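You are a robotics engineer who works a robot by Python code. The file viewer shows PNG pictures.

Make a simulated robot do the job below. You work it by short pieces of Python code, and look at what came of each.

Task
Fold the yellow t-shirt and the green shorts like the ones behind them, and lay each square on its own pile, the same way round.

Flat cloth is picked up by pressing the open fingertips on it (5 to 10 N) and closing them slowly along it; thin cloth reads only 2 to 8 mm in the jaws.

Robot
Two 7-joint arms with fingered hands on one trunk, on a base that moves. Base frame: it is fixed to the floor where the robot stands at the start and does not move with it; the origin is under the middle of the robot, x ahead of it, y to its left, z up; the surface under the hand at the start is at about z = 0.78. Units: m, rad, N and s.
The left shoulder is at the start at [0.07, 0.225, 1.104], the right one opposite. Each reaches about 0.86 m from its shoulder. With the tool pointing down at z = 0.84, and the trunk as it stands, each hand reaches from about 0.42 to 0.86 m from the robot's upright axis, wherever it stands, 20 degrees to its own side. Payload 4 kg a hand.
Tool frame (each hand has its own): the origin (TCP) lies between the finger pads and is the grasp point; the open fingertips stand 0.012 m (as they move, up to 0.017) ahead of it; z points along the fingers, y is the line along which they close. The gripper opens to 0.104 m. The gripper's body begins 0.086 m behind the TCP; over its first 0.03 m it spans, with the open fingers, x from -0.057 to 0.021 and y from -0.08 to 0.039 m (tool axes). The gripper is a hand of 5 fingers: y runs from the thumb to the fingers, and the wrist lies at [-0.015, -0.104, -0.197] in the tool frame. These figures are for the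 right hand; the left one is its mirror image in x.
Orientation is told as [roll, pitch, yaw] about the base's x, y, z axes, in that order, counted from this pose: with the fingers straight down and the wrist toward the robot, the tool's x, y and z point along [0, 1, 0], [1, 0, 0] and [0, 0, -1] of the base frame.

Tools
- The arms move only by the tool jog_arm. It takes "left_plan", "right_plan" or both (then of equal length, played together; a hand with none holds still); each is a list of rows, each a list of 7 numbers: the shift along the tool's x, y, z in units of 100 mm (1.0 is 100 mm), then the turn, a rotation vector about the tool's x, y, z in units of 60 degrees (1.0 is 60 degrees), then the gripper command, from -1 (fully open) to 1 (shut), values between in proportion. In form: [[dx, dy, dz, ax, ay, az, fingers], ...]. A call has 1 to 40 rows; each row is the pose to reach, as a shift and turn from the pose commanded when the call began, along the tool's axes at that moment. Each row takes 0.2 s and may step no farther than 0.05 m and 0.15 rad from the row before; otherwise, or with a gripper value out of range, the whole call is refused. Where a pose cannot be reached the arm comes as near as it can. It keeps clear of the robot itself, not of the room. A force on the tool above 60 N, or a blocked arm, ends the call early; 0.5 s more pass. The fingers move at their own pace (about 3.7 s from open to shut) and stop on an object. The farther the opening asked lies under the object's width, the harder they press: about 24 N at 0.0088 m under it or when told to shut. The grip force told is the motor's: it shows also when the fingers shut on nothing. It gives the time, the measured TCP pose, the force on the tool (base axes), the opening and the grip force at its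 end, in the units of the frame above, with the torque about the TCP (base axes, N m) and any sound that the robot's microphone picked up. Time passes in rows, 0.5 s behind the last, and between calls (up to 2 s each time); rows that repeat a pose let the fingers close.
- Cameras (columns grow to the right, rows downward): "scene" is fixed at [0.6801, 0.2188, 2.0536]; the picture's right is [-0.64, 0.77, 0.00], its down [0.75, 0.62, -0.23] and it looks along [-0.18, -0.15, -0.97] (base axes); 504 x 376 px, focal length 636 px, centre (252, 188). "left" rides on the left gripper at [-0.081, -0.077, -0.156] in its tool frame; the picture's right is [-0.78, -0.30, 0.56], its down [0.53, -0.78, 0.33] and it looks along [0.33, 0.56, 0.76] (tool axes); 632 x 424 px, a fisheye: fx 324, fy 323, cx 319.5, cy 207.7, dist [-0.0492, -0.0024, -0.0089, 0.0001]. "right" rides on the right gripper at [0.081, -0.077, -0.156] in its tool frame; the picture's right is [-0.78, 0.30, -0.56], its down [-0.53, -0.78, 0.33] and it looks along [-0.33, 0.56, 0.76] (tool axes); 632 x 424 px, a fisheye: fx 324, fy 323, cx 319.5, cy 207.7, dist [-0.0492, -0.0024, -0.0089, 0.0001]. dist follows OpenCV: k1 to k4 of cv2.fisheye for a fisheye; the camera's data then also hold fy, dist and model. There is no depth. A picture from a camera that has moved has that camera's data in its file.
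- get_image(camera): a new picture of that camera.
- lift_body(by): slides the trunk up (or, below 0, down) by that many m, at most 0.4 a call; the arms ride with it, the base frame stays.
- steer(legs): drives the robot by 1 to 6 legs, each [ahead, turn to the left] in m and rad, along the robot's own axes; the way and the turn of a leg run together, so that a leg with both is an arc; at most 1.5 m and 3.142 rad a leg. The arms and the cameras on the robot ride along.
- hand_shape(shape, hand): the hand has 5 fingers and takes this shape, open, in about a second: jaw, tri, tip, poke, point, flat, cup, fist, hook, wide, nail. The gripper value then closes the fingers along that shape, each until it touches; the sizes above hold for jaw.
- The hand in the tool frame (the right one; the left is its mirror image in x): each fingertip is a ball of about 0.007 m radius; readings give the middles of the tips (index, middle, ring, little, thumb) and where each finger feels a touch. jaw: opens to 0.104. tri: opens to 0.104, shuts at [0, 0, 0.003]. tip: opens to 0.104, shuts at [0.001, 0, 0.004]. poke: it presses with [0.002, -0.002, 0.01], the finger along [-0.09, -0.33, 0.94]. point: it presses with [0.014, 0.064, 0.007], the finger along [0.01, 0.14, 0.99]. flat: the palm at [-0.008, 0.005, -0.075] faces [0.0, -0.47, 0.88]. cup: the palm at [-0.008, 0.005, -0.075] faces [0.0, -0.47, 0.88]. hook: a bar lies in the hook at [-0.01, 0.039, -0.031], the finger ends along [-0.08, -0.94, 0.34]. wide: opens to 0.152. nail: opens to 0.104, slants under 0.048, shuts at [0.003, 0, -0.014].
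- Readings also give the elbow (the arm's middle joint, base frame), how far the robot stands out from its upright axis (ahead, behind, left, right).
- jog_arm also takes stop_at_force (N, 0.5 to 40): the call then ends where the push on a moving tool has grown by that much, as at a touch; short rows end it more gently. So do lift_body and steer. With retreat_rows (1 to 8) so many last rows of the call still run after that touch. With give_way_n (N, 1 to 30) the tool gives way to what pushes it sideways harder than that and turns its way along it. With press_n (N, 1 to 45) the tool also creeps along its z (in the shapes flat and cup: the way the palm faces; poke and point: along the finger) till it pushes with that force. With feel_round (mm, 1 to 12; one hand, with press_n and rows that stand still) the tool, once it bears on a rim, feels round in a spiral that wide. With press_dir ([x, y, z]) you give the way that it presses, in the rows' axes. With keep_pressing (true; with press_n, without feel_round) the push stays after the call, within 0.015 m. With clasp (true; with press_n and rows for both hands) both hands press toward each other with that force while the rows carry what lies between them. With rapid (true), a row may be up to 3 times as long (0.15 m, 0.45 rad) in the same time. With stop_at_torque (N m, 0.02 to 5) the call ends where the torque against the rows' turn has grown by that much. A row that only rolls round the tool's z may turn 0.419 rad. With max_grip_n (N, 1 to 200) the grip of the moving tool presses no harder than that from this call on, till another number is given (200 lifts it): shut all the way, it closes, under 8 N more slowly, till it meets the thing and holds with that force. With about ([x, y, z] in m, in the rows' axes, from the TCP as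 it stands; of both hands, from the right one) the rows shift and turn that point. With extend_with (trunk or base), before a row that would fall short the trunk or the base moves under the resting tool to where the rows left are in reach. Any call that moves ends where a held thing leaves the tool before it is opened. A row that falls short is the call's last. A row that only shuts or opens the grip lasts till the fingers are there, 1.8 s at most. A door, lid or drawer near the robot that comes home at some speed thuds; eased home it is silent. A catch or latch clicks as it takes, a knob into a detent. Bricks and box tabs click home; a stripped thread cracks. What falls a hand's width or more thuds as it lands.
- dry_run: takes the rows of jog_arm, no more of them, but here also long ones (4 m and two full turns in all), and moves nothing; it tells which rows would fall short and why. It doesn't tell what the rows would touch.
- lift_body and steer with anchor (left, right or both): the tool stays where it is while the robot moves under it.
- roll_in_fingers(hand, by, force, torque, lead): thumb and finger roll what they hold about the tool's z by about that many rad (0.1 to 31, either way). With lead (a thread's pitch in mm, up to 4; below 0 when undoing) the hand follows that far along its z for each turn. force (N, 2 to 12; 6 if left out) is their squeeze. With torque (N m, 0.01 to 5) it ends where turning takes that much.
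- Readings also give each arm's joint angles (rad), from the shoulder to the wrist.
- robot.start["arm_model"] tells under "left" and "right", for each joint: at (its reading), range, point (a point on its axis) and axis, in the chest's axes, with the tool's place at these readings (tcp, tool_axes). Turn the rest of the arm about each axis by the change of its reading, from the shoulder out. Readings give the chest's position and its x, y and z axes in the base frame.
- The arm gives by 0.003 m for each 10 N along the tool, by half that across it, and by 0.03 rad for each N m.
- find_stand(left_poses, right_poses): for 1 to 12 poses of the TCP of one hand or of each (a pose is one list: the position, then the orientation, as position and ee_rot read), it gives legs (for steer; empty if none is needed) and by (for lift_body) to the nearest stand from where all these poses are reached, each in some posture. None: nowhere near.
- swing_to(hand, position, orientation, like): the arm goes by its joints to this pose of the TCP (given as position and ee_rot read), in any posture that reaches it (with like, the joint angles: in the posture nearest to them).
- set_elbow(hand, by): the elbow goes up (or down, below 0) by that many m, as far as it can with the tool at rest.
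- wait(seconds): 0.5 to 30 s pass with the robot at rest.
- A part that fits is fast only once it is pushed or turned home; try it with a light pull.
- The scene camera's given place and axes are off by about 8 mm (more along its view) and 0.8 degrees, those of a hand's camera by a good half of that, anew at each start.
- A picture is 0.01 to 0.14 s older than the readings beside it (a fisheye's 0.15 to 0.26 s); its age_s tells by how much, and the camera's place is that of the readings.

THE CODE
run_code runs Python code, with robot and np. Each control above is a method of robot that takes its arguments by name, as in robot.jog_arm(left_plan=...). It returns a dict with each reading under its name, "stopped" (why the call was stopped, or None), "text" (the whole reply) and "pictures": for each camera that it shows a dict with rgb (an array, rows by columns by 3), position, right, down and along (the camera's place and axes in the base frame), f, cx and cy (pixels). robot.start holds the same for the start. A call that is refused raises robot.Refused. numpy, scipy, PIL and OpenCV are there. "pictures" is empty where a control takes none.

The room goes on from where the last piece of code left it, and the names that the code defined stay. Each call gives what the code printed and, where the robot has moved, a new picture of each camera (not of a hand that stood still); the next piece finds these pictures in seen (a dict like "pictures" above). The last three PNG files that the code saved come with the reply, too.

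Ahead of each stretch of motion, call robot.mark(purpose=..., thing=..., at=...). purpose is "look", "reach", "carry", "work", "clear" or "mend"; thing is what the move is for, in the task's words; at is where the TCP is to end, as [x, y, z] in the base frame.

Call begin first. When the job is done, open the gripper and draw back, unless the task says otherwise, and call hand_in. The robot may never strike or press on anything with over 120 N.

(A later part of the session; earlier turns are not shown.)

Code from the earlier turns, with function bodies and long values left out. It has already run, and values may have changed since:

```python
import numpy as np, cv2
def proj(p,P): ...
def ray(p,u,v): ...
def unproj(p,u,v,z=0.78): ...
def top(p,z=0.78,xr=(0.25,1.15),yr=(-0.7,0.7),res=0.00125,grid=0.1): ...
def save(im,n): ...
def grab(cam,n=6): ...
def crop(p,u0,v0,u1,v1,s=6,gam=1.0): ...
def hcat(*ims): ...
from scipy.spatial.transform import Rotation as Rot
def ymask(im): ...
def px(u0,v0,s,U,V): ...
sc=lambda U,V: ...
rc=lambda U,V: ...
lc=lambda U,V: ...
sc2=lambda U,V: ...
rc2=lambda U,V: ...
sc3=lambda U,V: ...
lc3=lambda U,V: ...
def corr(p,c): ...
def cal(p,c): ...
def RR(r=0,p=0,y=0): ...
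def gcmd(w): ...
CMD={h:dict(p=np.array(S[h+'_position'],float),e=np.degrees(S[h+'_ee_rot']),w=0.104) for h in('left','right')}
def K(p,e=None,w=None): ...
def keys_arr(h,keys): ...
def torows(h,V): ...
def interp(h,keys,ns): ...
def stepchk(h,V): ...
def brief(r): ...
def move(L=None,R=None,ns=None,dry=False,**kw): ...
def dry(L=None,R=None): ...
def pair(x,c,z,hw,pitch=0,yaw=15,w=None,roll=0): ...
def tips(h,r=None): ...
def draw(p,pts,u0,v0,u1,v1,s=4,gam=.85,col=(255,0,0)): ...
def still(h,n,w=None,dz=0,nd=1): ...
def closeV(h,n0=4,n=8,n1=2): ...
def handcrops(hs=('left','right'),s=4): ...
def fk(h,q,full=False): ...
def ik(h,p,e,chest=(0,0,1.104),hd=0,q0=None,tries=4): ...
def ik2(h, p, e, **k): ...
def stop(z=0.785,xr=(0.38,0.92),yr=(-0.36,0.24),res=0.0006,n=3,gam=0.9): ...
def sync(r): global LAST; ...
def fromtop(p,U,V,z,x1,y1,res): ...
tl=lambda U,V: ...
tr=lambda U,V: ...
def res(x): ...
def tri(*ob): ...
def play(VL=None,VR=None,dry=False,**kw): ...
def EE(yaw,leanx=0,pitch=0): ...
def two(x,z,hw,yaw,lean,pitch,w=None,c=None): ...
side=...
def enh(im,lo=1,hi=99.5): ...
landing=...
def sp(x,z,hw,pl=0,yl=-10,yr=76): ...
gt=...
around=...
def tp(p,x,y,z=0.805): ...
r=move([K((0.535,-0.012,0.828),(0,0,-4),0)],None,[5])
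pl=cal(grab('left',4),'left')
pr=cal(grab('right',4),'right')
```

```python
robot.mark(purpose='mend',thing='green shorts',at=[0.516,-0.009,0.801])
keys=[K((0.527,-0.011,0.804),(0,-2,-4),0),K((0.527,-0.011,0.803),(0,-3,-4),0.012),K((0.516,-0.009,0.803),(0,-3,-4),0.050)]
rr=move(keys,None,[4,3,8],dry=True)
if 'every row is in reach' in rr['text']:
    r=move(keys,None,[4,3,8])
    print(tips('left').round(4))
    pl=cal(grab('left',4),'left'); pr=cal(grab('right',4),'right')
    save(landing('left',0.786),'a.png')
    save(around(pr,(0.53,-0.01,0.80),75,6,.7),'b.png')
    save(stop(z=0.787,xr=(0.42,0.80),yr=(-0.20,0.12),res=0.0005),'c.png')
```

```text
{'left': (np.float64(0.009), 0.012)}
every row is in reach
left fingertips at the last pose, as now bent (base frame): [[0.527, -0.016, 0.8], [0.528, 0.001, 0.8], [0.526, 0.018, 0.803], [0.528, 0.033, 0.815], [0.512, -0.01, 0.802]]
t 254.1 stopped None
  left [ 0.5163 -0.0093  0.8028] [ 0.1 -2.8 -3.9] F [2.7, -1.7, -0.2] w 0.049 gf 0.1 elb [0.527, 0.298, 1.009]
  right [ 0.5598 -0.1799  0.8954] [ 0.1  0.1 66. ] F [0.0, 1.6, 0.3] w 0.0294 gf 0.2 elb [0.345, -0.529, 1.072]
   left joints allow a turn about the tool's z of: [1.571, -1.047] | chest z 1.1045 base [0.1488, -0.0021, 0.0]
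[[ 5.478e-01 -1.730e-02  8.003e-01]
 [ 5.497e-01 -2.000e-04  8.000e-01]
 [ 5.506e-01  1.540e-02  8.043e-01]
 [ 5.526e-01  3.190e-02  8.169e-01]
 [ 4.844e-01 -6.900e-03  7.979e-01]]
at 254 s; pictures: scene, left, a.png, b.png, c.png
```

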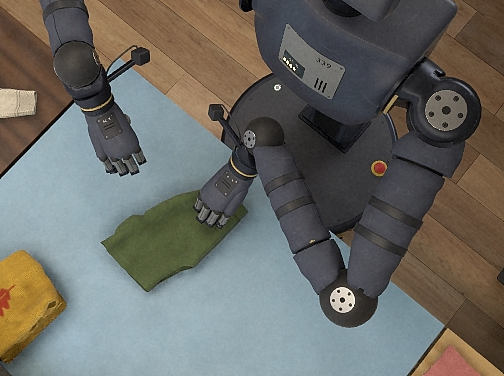

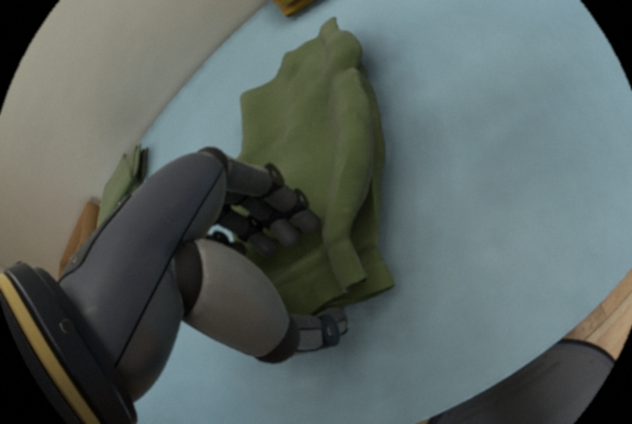

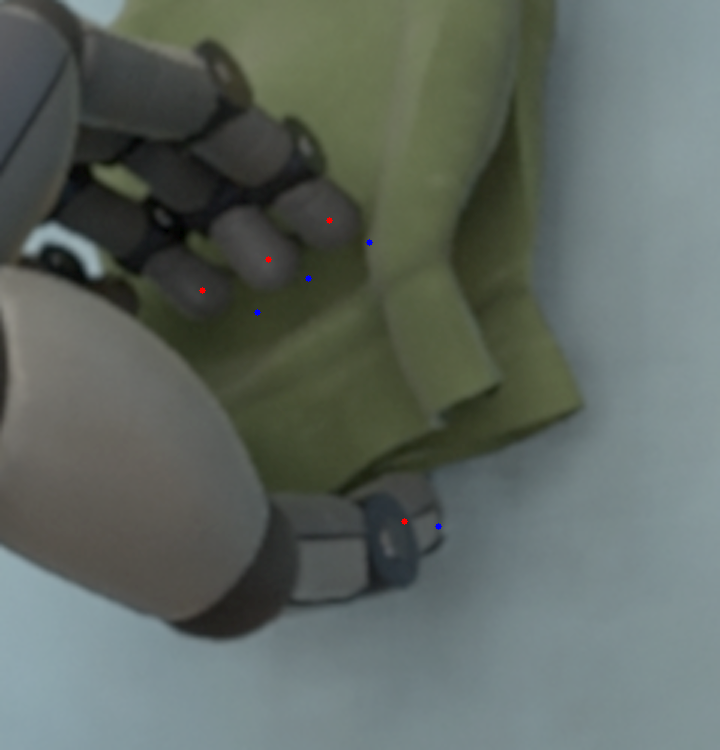

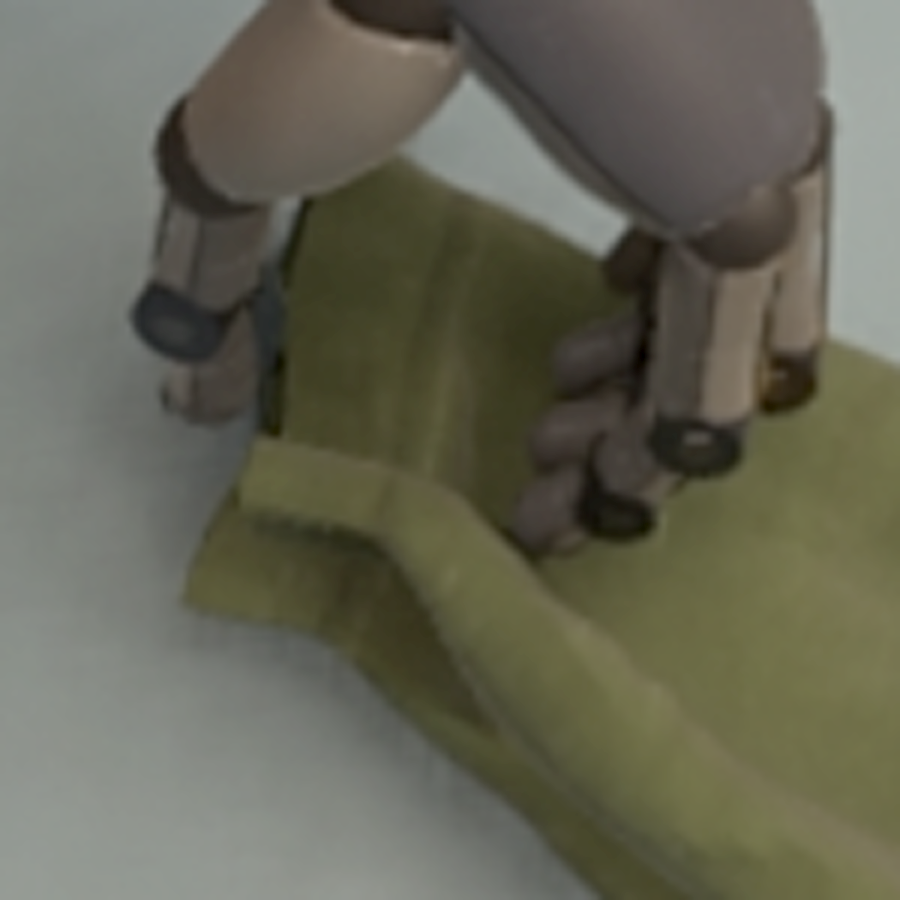

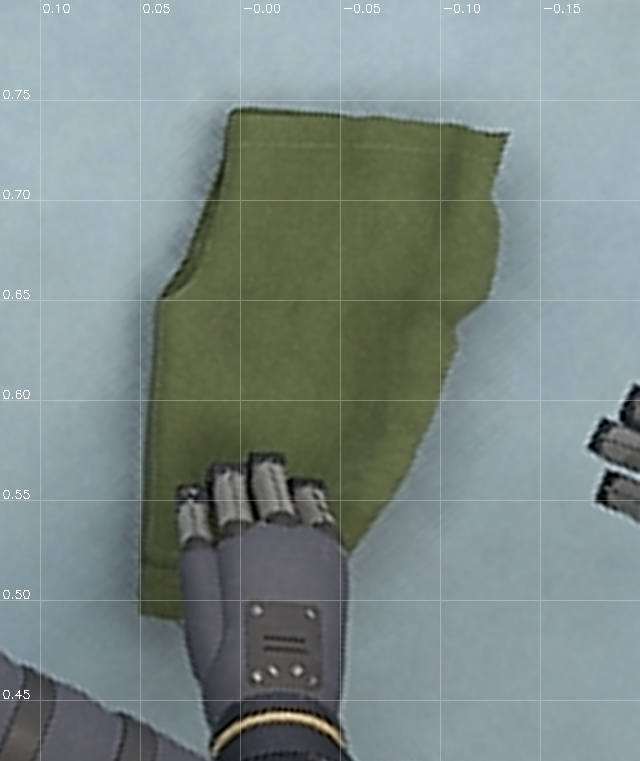

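```python
robot.mark(purpose='reach',thing='green shorts',at=[0.530,-0.010,0.794])
r=move([K((0.512,-0.009,0.798),(0,-3,-4),0.050)],None,[2])
V=closeV('left',5,10,2)
s=np.clip((0.050-V[:,6])/2,0,0.018)
V[:,0]+=s*np.cos(np.radians(-4)); V[:,1]+=s*np.sin(np.radians(-4))
r=play(V,None,press_n=8,max_grip_n=14)
print(r['left_fingertips'], r.get('left_mean force')); print(tips('left').round(4))
save(handcrops(('left',),4),'a.png')
pr=cal(grab('right',3),'right'); save(around(pr,(0.53,-0.01,0.80),75,6,.7),'b.png')
save(stop(z=0.787,xr=(0.42,0.80),yr=(-0.20,0.12),res=0.0005),'c.png')
```

```text
t 254.8 stopped None
  left [ 0.5113 -0.009   0.7984] [ 0.1 -2.8 -3.9] F [3.3, -0.5, 0.4] w 0.0496 gf 0.0 elb [0.526, 0.2961, 1.005]
  right [ 0.5598 -0.1799  0.8954] [ 0.1  0.1 66. ] F [-0.1, 1.7, 0.1] w 0.0294 gf 0.1 elb [0.345, -0.529, 1.072]
   left joints allow a turn about the tool's z of: [1.571, -1.047] | chest z 1.1045 base [0.1488, -0.0021, 0.0]
t 258.7 stopped None
  left [ 0.5295 -0.0103  0.7931] [-0.1 -3.3 -3.9] F [-1.3, 0.2, 8.5] w 0.0118 gf 14.0 elb [0.524, 0.303, 1.006]
  right [ 0.5592 -0.1799  0.8956] [ 0.  0. 66.] F [-0.6, 1.8, 0.2] w 0.0294 gf 0.0 elb [0.345, -0.529, 1.072]
   left joints allow a turn about the tool's z of: [1.396, -1.047] | chest z 1.1045 base [0.1488, -0.0021, 0.0]
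[[-0.0054, 0.0112, 0.0032], [0.0113, 0.0113, 0.003], [0.0269, 0.0082, 0.001], [0.0427, 0.0097, -0.0121], [-0.0006, -0.0051, 0.0005]] [-1.14, 0.67, 8.46]
[[ 5.405e-01 -1.650e-02  7.906e-01]
 [ 5.417e-01  2.000e-04  7.907e-01]
 [ 5.396e-01  1.600e-02  7.925e-01]
 [ 5.414e-01  3.170e-02  8.057e-01]
 [ 5.244e-01 -1.060e-02  7.923e-01]]
at 259 s; pictures: scene, left, a.png, b.png, c.png
```

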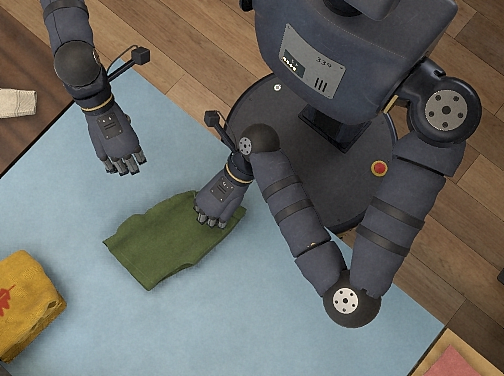

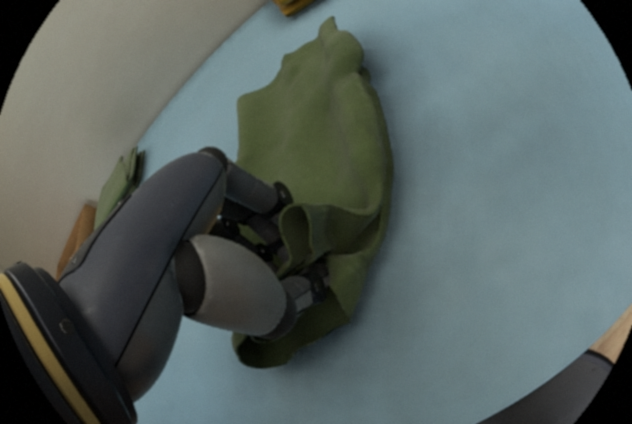

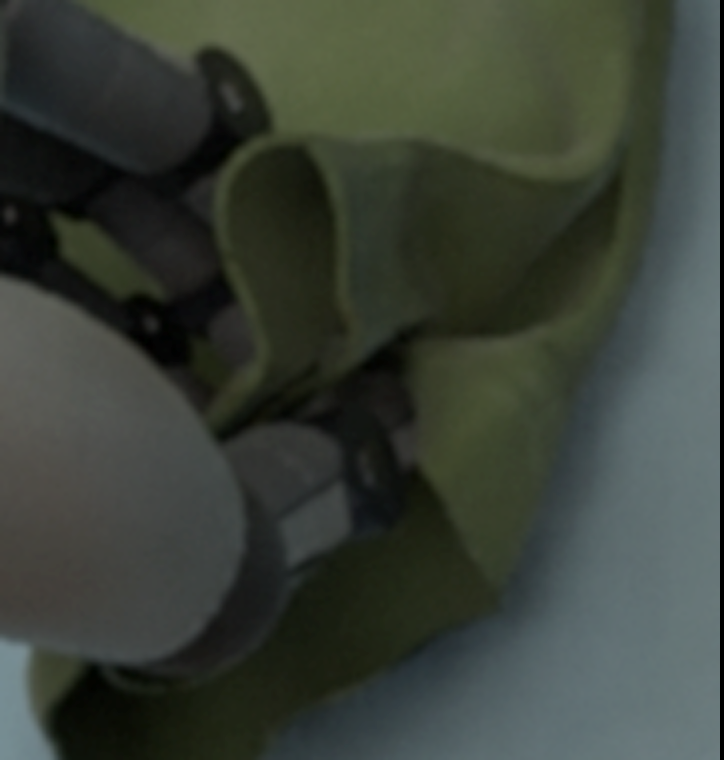

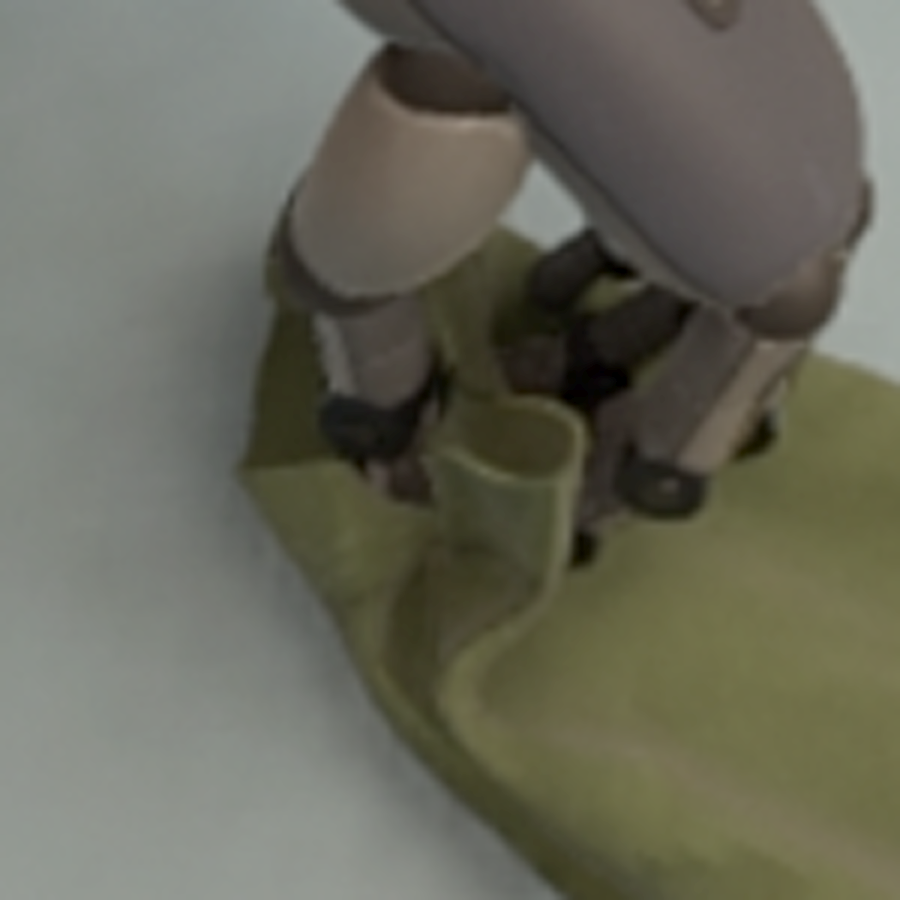

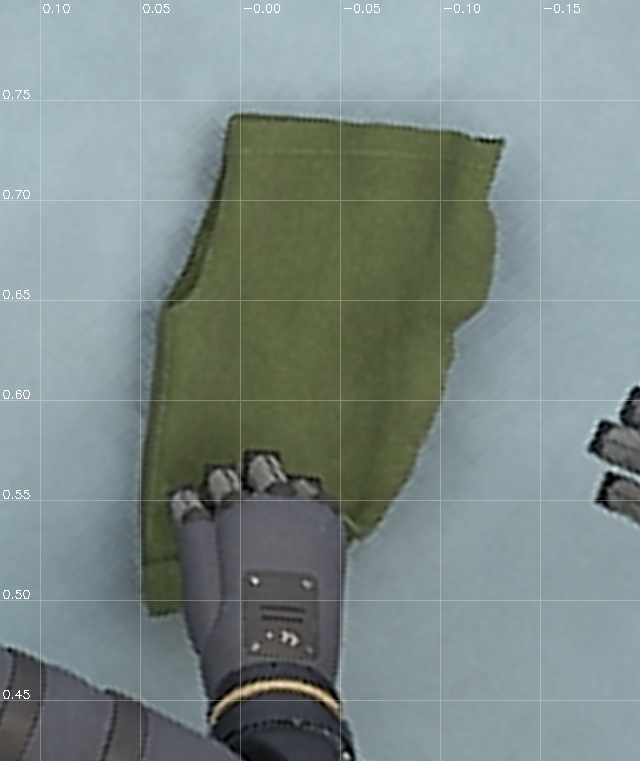

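```python
robot.mark(purpose='carry',thing='green shorts',at=[0.537,-0.011,0.835])
r=move([K((0.537,-0.011,0.835),(0,-3,-4),0)],None,[5])
print(r['left_fingertips'])
save(handcrops(('left',),4),'a.png')
pr=cal(grab('right',3),'right'); save(around(pr,(0.53,-0.01,0.81),75,6,.7),'b.png')
save(stop(z=0.787,xr=(0.42,0.80),yr=(-0.20,0.12),res=0.0005),'c.png')
```

```text
t 260.3 stopped None
  left [ 0.5374 -0.0106  0.8338] [ 0.  -3.  -3.9] F [0.9, -0.9, -2.5] w 0.0064 gf 14.4 elb [0.53, 0.304, 1.025]
  right [ 0.5599 -0.1799  0.8955] [ 0.1  0.1 66. ] F [-0.8, 2.1, -0.4] w 0.0294 gf 0.0 elb [0.345, -0.529, 1.072]
   left joints allow a turn about the tool's z of: [4.712, -1.047] | chest z 1.1045 base [0.1488, -0.0021, 0.0]
[[-0.0056, 0.0103, 0.0039], [0.0105, 0.0096, 0.0026], [0.0268, 0.0059, -0.0005], [0.0413, 0.0075, -0.0119], [-0.001, -0.0042, 0.001]]
at 260 s; pictures: scene, left, a.png, b.png, c.png
```

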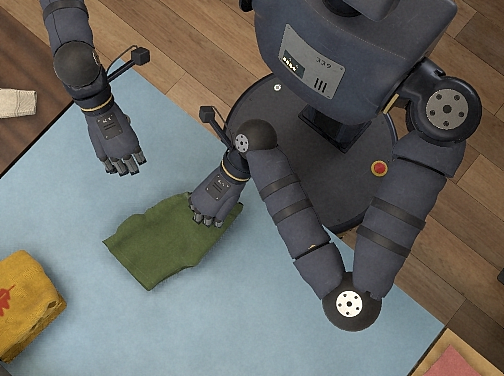

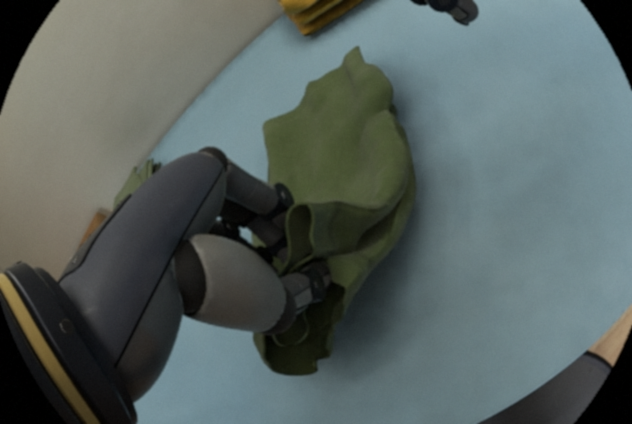

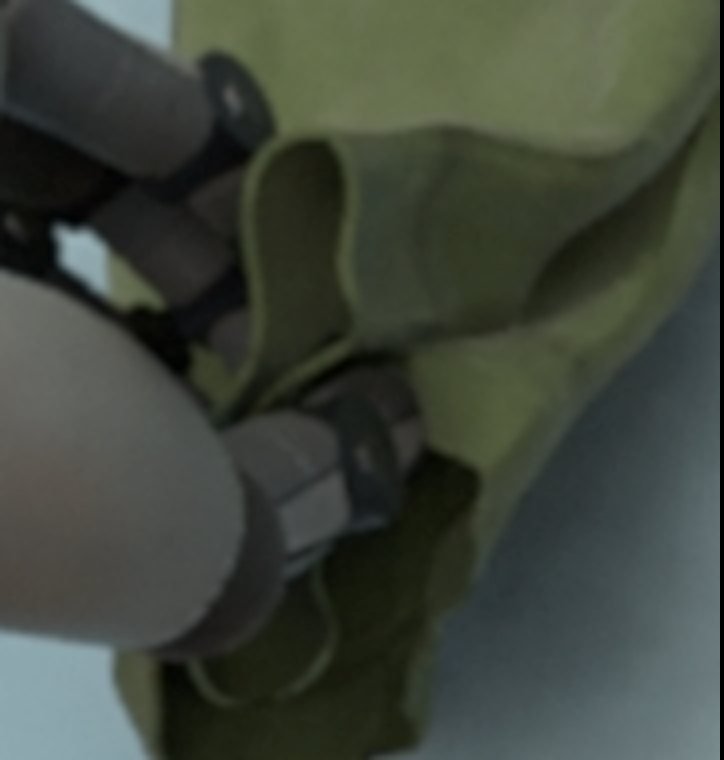

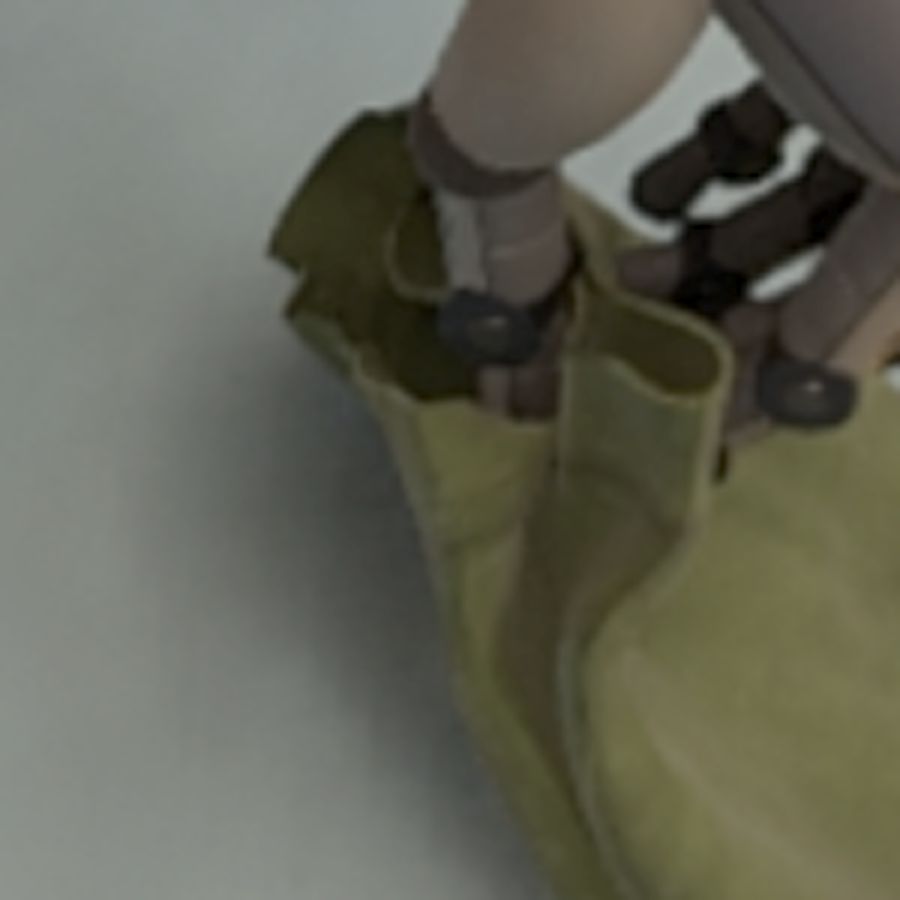

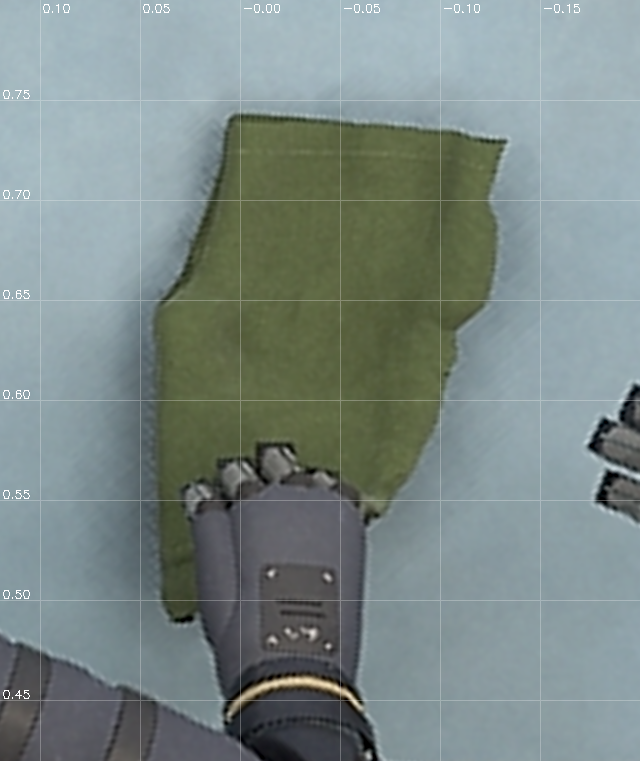

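```python
def TE(yaw,tilt):  # yaw, then tilt the fingers forward along the hand's own heading
    return (Rot.from_euler('z',yaw,degrees=True)*Rot.from_euler('y',-tilt,degrees=True)).as_euler('xyz',degrees=True)
def vcam(h,p,e):
    R_=RR(*e); s=1 if h=='right' else -1
    q=dict(seen[h]) if h in seen else dict(pr)
    q=dict(pr if h=='right' else pl)
    q['position']=np.array(p)+R_@np.array([0.081*s,-0.077,-0.156])
    q['right']=R_@np.array([-0.78,0.30*s,-0.56*s]); q['down']=R_@np.array([-0.53*s,-0.78,0.33]); q['along']=R_@np.array([-0.33*s,0.56,0.76])
    return q
pts=np.array([[0.835,0.407,0.81],[0.985,0.424,0.81],[0.995,0.32,0.81],[0.848,0.25,0.81],[0.95,0.25,0.8],[0.97,0.36,1.03],[0.78,0.34,0.92],[0.80,0.30,1.05]])
for p_,yaw,tilt in [((0.86,0.05,0.90),55,20),((0.84,0.05,0.90),60,30),((0.84,0.05,0.90),65,35),((0.86,0.06,0.89),70,40)]:
    q=vcam('right',p_,TE(yaw,tilt)); print(p_,yaw,tilt,q['position'].round(3)); print(proj(q,pts).round(0).tolist())
```

```text
(0.86, 0.05, 0.9) 55 20 [ 0.722 -0.007  1.02 ]
[[172.0, 62.0], [252.0, 83.0], [275.0, 124.0], [188.0, 136.0], [258.0, 157.0], [351.0, -10.0], [175.0, -0.0], [273.0, -84.0]]
(0.84, 0.05, 0.9) 60 30 [ 0.698 -0.035  0.997]
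[[181.0, 102.0], [254.0, 128.0], [277.0, 166.0], [201.0, 168.0], [264.0, 195.0], [348.0, 37.0], [192.0, 37.0], [286.0, -38.0]]
(0.84, 0.05, 0.9) 65 35 [ 0.702 -0.054  0.984]
[[187.0, 125.0], [259.0, 155.0], [281.0, 191.0], [205.0, 186.0], [267.0, 216.0], [350.0, 63.0], [200.0, 59.0], [289.0, -14.0]]
(0.86, 0.06, 0.89) 70 40 [ 0.729 -0.062  0.96 ]
[[186.0, 140.0], [259.0, 175.0], [280.0, 210.0], [200.0, 196.0], [265.0, 233.0], [350.0, 78.0], [199.0, 68.0], [287.0, -6.0]]
at 260 s; pictures: none, as the robot has not moved
```

```python
Lk=[K((0.585,-0.014,0.905),(0,-3,-4),0),K((0.675,-0.018,0.985),(0,-4,-4),0),K((0.715,0.03,1.04),(0,-5,-2),0),K((0.765,0.25,1.055),(0,-7,4),0),K((0.78,0.343,1.055),(0,-8,5.6),0)]
Rk=[K((0.56,-0.18,0.8956),(0,0,66),0.03),K((0.565,-0.18,0.897),(0,0,66),0.03),K((0.62,-0.17,0.905),TE(66,6),0.03),K((0.77,-0.04,0.905),TE(65,26),0.03),K((0.84,0.05,0.90),TE(65,35),0.03)]
ns=[6,7,5,10,9]
rr=move(Lk,Rk,ns,dry=True)
if 'every row is in reach' in rr['text']:
    robot.mark(purpose='carry',thing='green shorts',at=[0.78,0.343,1.055])
    r=move(Lk,Rk,ns)
    print(r['left_fingertips'])
    pl=cal(grab('left',3),'left'); pr=cal(grab('right',3),'right')
    save(crop(pr,100,0,400,250,4,.75),'a.png'); save(crop(pl,150,100,480,424,3,.7),'b.png')
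    save(side(pr,0.33,xr=(0.66,1.06),zr=(0.76,1.12),res=0.0005),'c.png')
```

```text
{'left': (np.float64(0.027), 0.013), 'right': (np.float64(0.023), 0.04)}
every row is in reach
left fingertips at the last pose, as now bent (base frame): [[0.791, 0.339, 1.053], [0.788, 0.355, 1.053], [0.782, 0.371, 1.056], [0.781, 0.386, 1.068], [0.775, 0.342, 1.053]]
right fingertips at the last pose, as now bent (base frame): [[0.843, 0.071, 0.908], [0.858, 0.064, 0.909], [0.873, 0.056, 0.912], [0.884, 0.044, 0.923], [0.833, 0.036, 0.885]]
t 268.1 stopped None
  left [0.7792 0.3436 1.0542] [ 0.  -7.7  5.9] F [1.4, -2.5, -1.1] w 0.0058 gf 14.2 elb [0.405, 0.498, 1.116]
  right [0.8402 0.0511 0.8992] [ -0.1 -34.9  65.2] F [-1.9, 2.7, -0.1] w 0.0294 gf 0.0 elb [0.513, -0.308, 0.978]
   left joints allow a turn about the tool's z of: [1.92, -2.269] | right joints allow a turn about the tool's z of: [0.175, -0.698] | chest z 1.1041 base [0.1488, -0.0021, 0.0]
[[-0.0056, 0.0103, 0.0039], [0.0105, 0.0096, 0.0026], [0.0269, 0.0051, 0.0009], [0.0421, 0.0073, -0.0121], [-0.001, -0.0042, 0.001]]
at 269 s; pictures: scene, right, left, a.png, b.png, c.png
```

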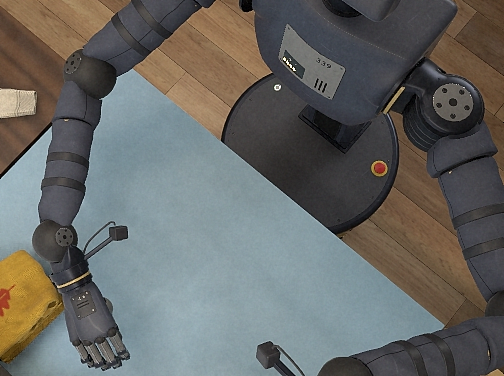

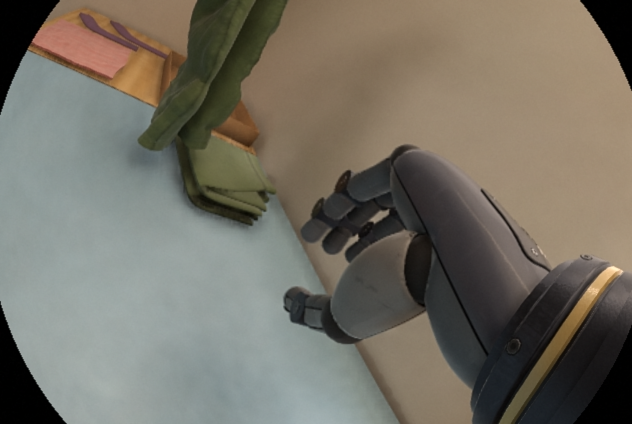

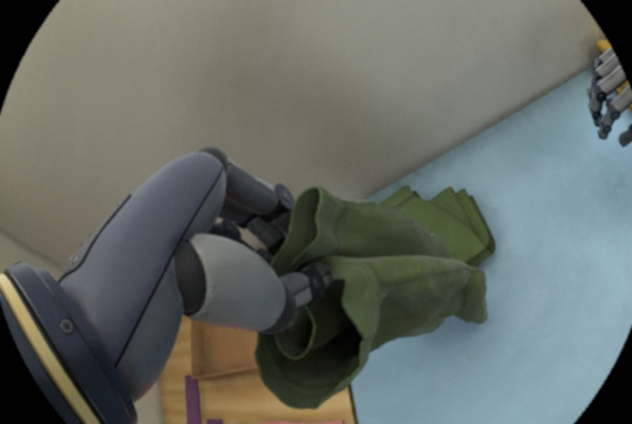

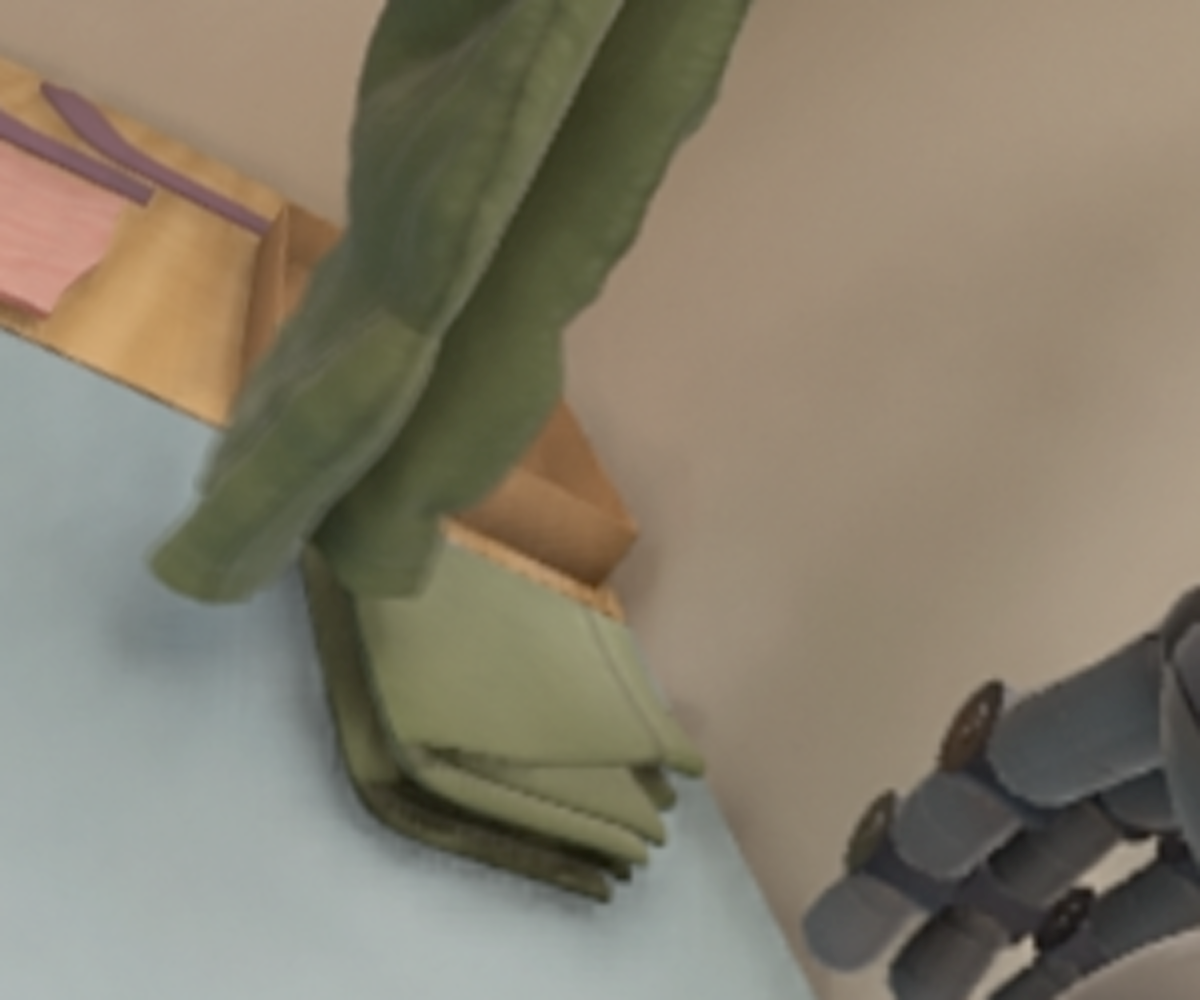

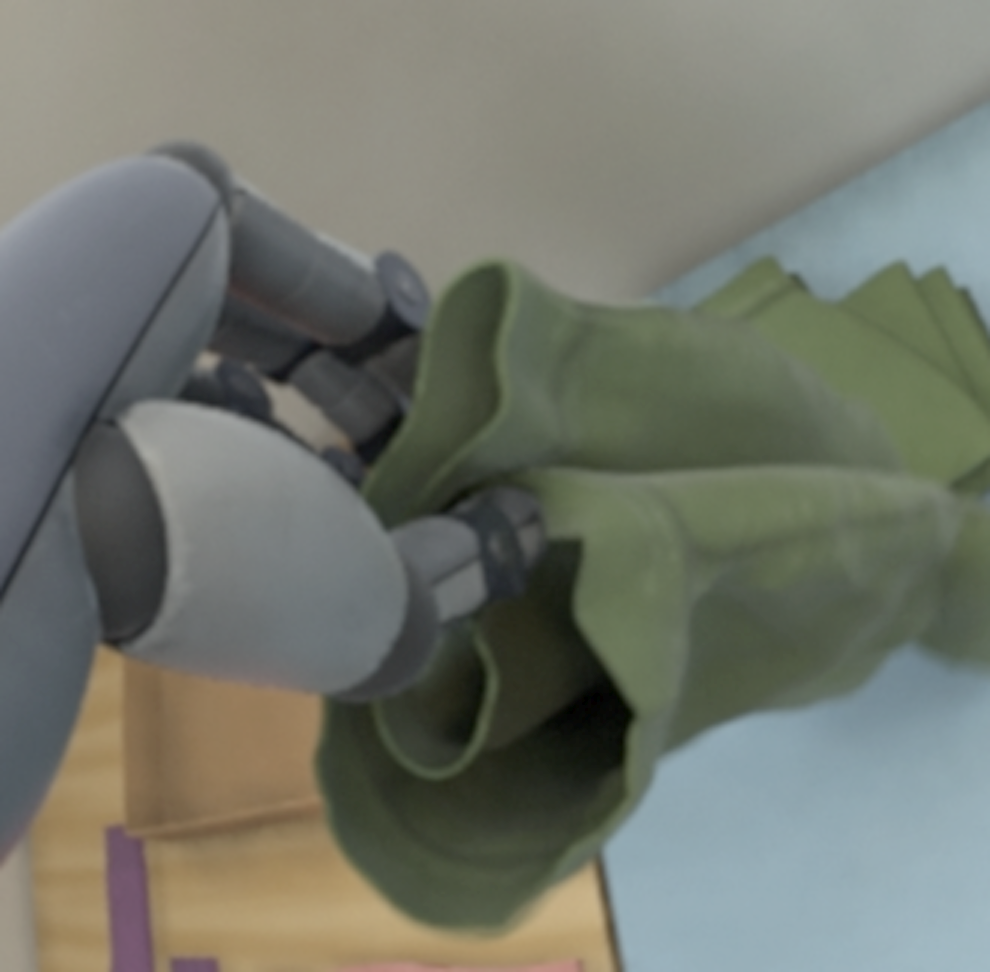

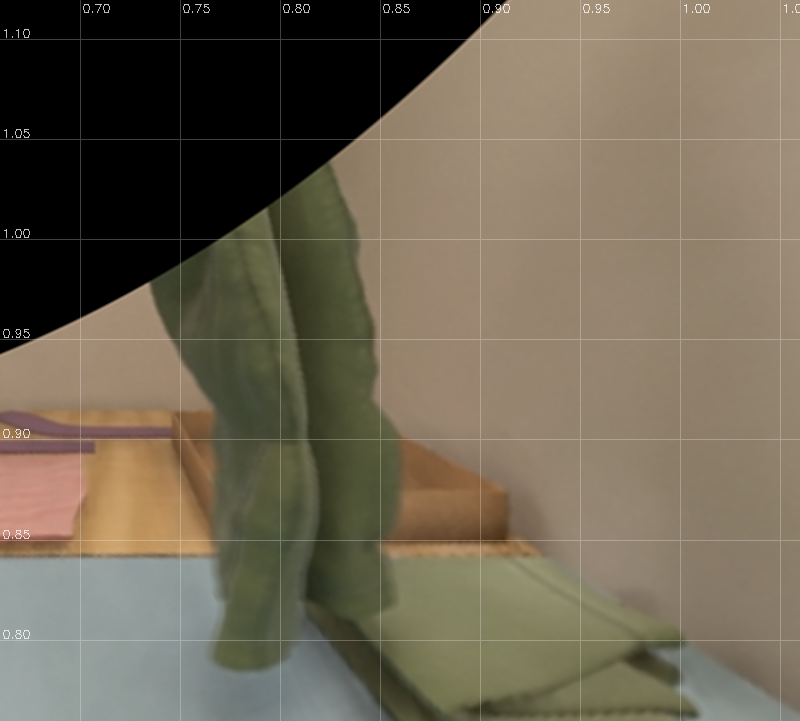

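```python
pl=cal(grab('left',6),'left'); pr=cal(grab('right',6),'right')
def gcrop(p,u0,v0,u1,v1,s,gam=.7,step=10):
    im=crop(p,u0,v0,u1,v1,s,gam).copy()
    for u in range(int(np.ceil(u0/step)*step),u1,step):
        c=int((u-u0+.5)*s); cv2.line(im,(c,0),(c,8),(255,255,255),1); cv2.putText(im,str(u),(c-10,20),0,.35,(255,255,255),1)
    for v in range(int(np.ceil(v0/step)*step),v1,step):
        c=int((v-v0+.5)*s); cv2.line(im,(0,c),(8,c),(255,255,255),1); cv2.putText(im,str(v),(10,c+4),0,.35,(255,255,255),1)
    return im
save(gcrop(pl,370,170,510,340,6,.6),'a.png'); save(gcrop(pr,125,70,290,235,6,.65),'b.png')
```

```text
at 270 s; pictures: a.png, b.png
```

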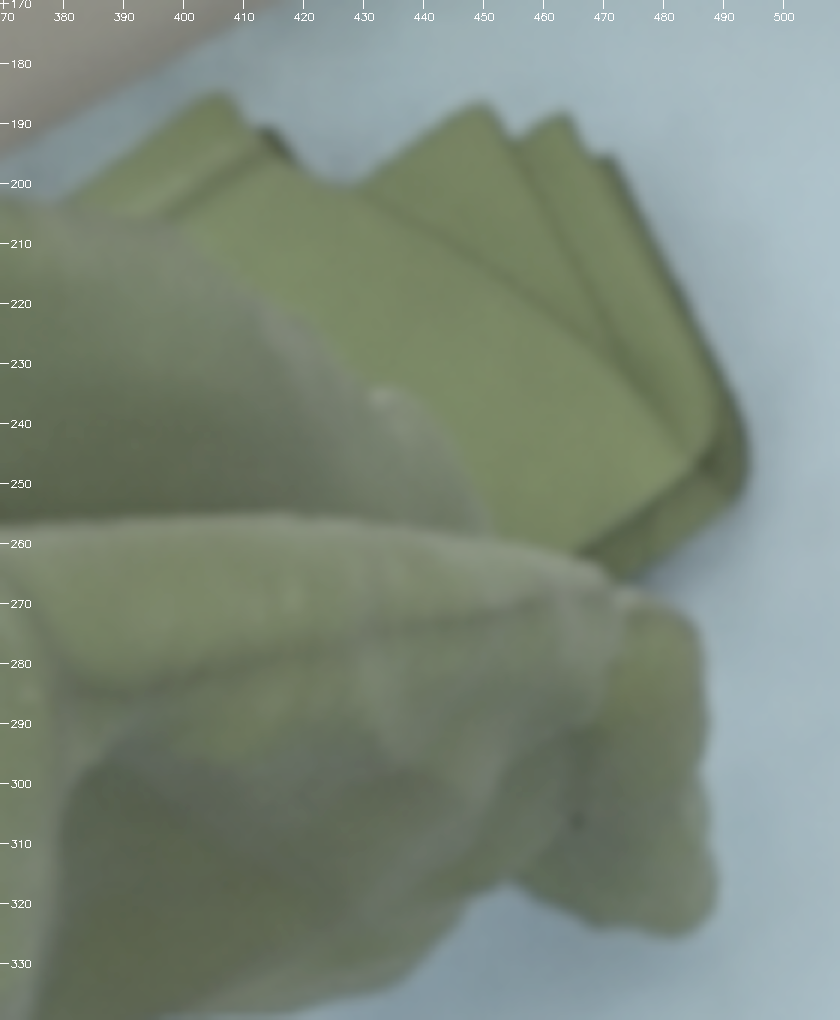

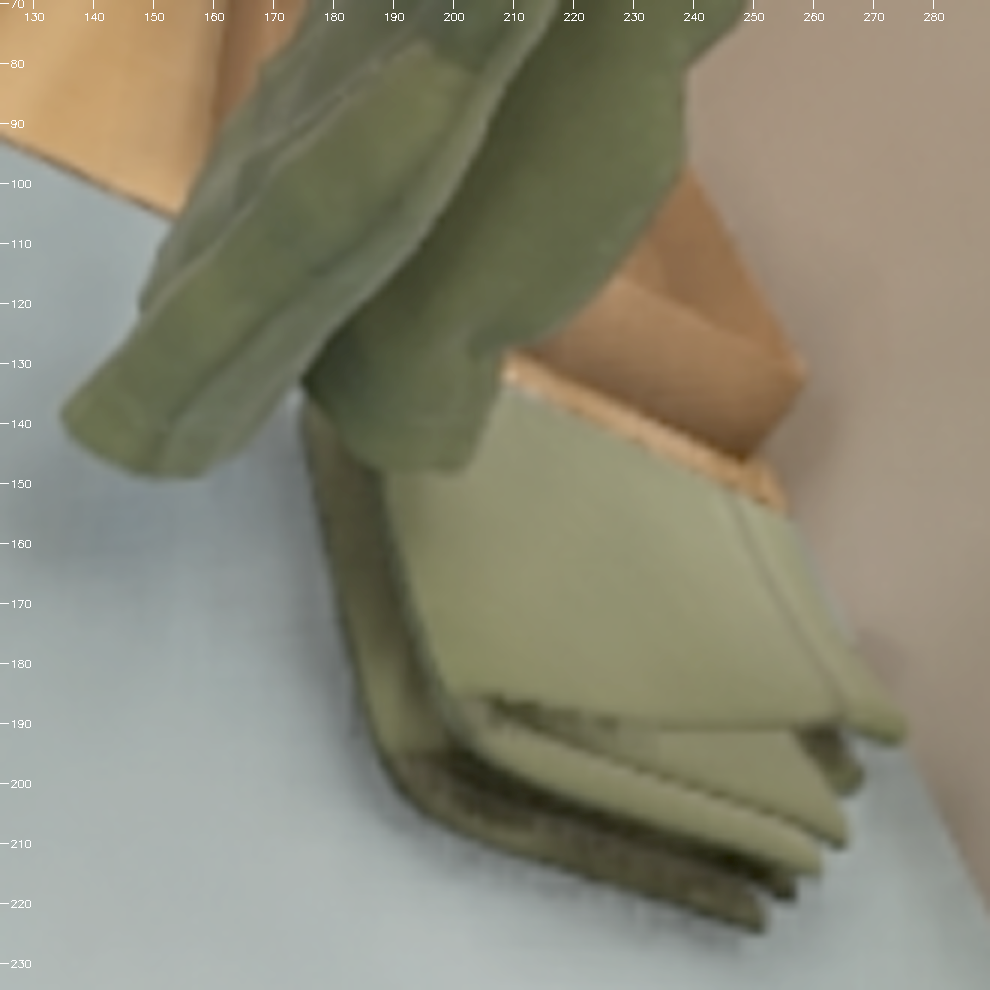

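```python
for n,a,b in [('waist corner',(406,185),(275,192)),('leg corner top',(450,186),(265,209)),('leg corner 2',(463,188),(261,214)),('leg corner bottom',(471,196),(251,224)),('fold corner',(487,244),(201,190)),('near hem A',(488,321),(136,139)),('near hem B',(484,272),(160,147))]:
    print(n,tri((pl,a),(pr,b)))
for y in (0.24,0.26,0.28,0.30):
    d=ray(pr,201,147); o=pr['position']; P=o+d*(y-o[1])/d[1]; print('far leg hem corner if y',y,P.round(3),proj(pl,P).round(0))
for y in (0.34,0.36,0.38,0.40):
    d=ray(pr,148,120); o=pr['position']; P=o+d*(y-o[1])/d[1]; print('near leg inner hem if y',y,P.round(3),proj(pl,P).round(0))
for uv in [(256,156),(209,135),(176,135),(188,147)]:
    print(uv,unproj(pr,*uv,z=0.806).round(3),unproj(pr,*uv,z=0.79).round(3))
PILE_R=pr; PILE_L=pl
save(gt(pr,z=0.806,xr=(0.76,1.06),yr=(0.18,0.50),res=0.0004),'a.png')
```

```text
waist corner (array([0.9951, 0.3226, 0.8052]), [[0.1, 0.3], [0.3, 0.0]])
leg corner top (array([0.9549, 0.2632, 0.8042]), [[0.1, 0.9], [0.9, 0.1]])
leg corner 2 (array([0.9421, 0.2475, 0.8038]), [[0.1, 0.6], [0.6, 0.0]])
leg corner bottom (array([0.9346, 0.242 , 0.7874]), [[0.0, 0.3], [0.3, 0.0]])
fold corner (array([0.8515, 0.2509, 0.8035]), [[0.1, 0.3], [0.3, 0.0]])
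near hem A (array([0.7579, 0.283 , 0.8153]), [[0.1, 0.5], [0.4, 0.1]])
near hem B (array([0.7981, 0.2682, 0.8286]), [[3.3, 10.9], [11.1, 1.8]])
far leg hem corner if y 0.24 [0.818 0.24  0.858] [500. 249.]
far leg hem corner if y 0.26 [0.826 0.26  0.849] [483. 254.]
far leg hem corner if y 0.28 [0.833 0.28  0.84 ] [466. 258.]
far leg hem corner if y 0.3 [0.841 0.3   0.832] [451. 262.]
near leg inner hem if y 0.34 [0.769 0.34  0.818] [441. 332.]
near leg inner hem if y 0.36 [0.772 0.36  0.81 ] [427. 336.]
near leg inner hem if y 0.38 [0.775 0.38  0.802] [414. 339.]
near leg inner hem if y 0.4 [0.778 0.4   0.793] [402. 343.]
(256, 156) [0.989 0.427 0.806] [1.015 0.471 0.79 ]
(209, 135) [0.887 0.419 0.806] [0.903 0.461 0.79 ]
(176, 135) [0.821 0.362 0.806] [0.831 0.4   0.79 ]
(188, 147) [0.84  0.341 0.806] [0.852 0.377 0.79 ]
at 270 s; pictures: a.png
```

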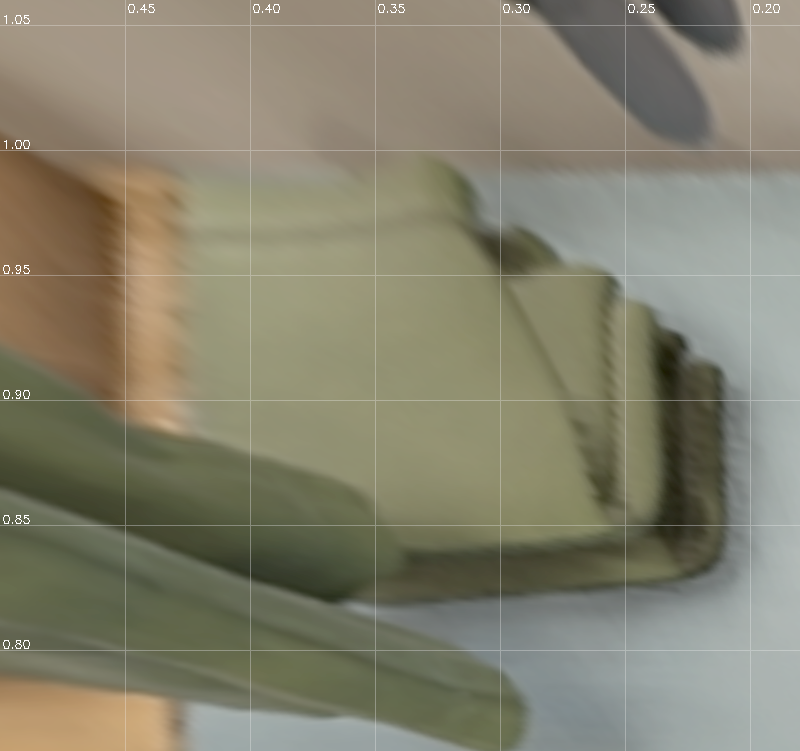

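```python
Lk=[K((0.82,0.338,1.074),(0,-10,5.6),0),K((0.92,0.325,1.076),(0,-13,5.6),0),K((0.955,0.322,1.056),(0,-13,5.6),0)]
ns=[4,6,6]
rr=move(Lk,None,ns,dry=True)
if 'every row is in reach' in rr['text']:
    robot.mark(purpose='carry',thing='green shorts',at=[0.955,0.322,1.056])
    r=move(Lk,None,ns)
    pl=cal(grab('left',3),'left'); pr=cal(grab('right',3),'right')
    save(gcrop(pr,150,20,400,250,4,.7),'a.png'); save(gcrop(pl,300,170,540,424,4,.6),'b.png')
    save(side(pr,0.30,xr=(0.74,1.08),zr=(0.76,1.10),res=0.0005),'c.png')
```

```text
{'left': (np.float64(0.02), 0.011)}
every row is in reach
left fingertips at the last pose, as now bent (base frame): [[0.967, 0.318, 1.055], [0.964, 0.334, 1.056], [0.957, 0.35, 1.057], [0.955, 0.365, 1.07], [0.951, 0.321, 1.055]]
t 273.0 stopped None
  left [0.9554 0.3223 1.0566] [  0.  -12.7   5.6] F [-0.1, -0.2, -0.1] w 0.0058 gf 13.5 elb [0.516, 0.368, 1.134]
  right [0.8403 0.0509 0.8992] [ -0.2 -34.9  65.2] F [-2.3, 3.5, 0.2] w 0.0294 gf 0.0 elb [0.513, -0.308, 0.977]
   left joints allow a turn about the tool's z of: [0.524, -0.873] | chest z 1.1037 base [0.1488, -0.0021, 0.0]
at 274 s; pictures: scene, left, a.png, b.png, c.png
```

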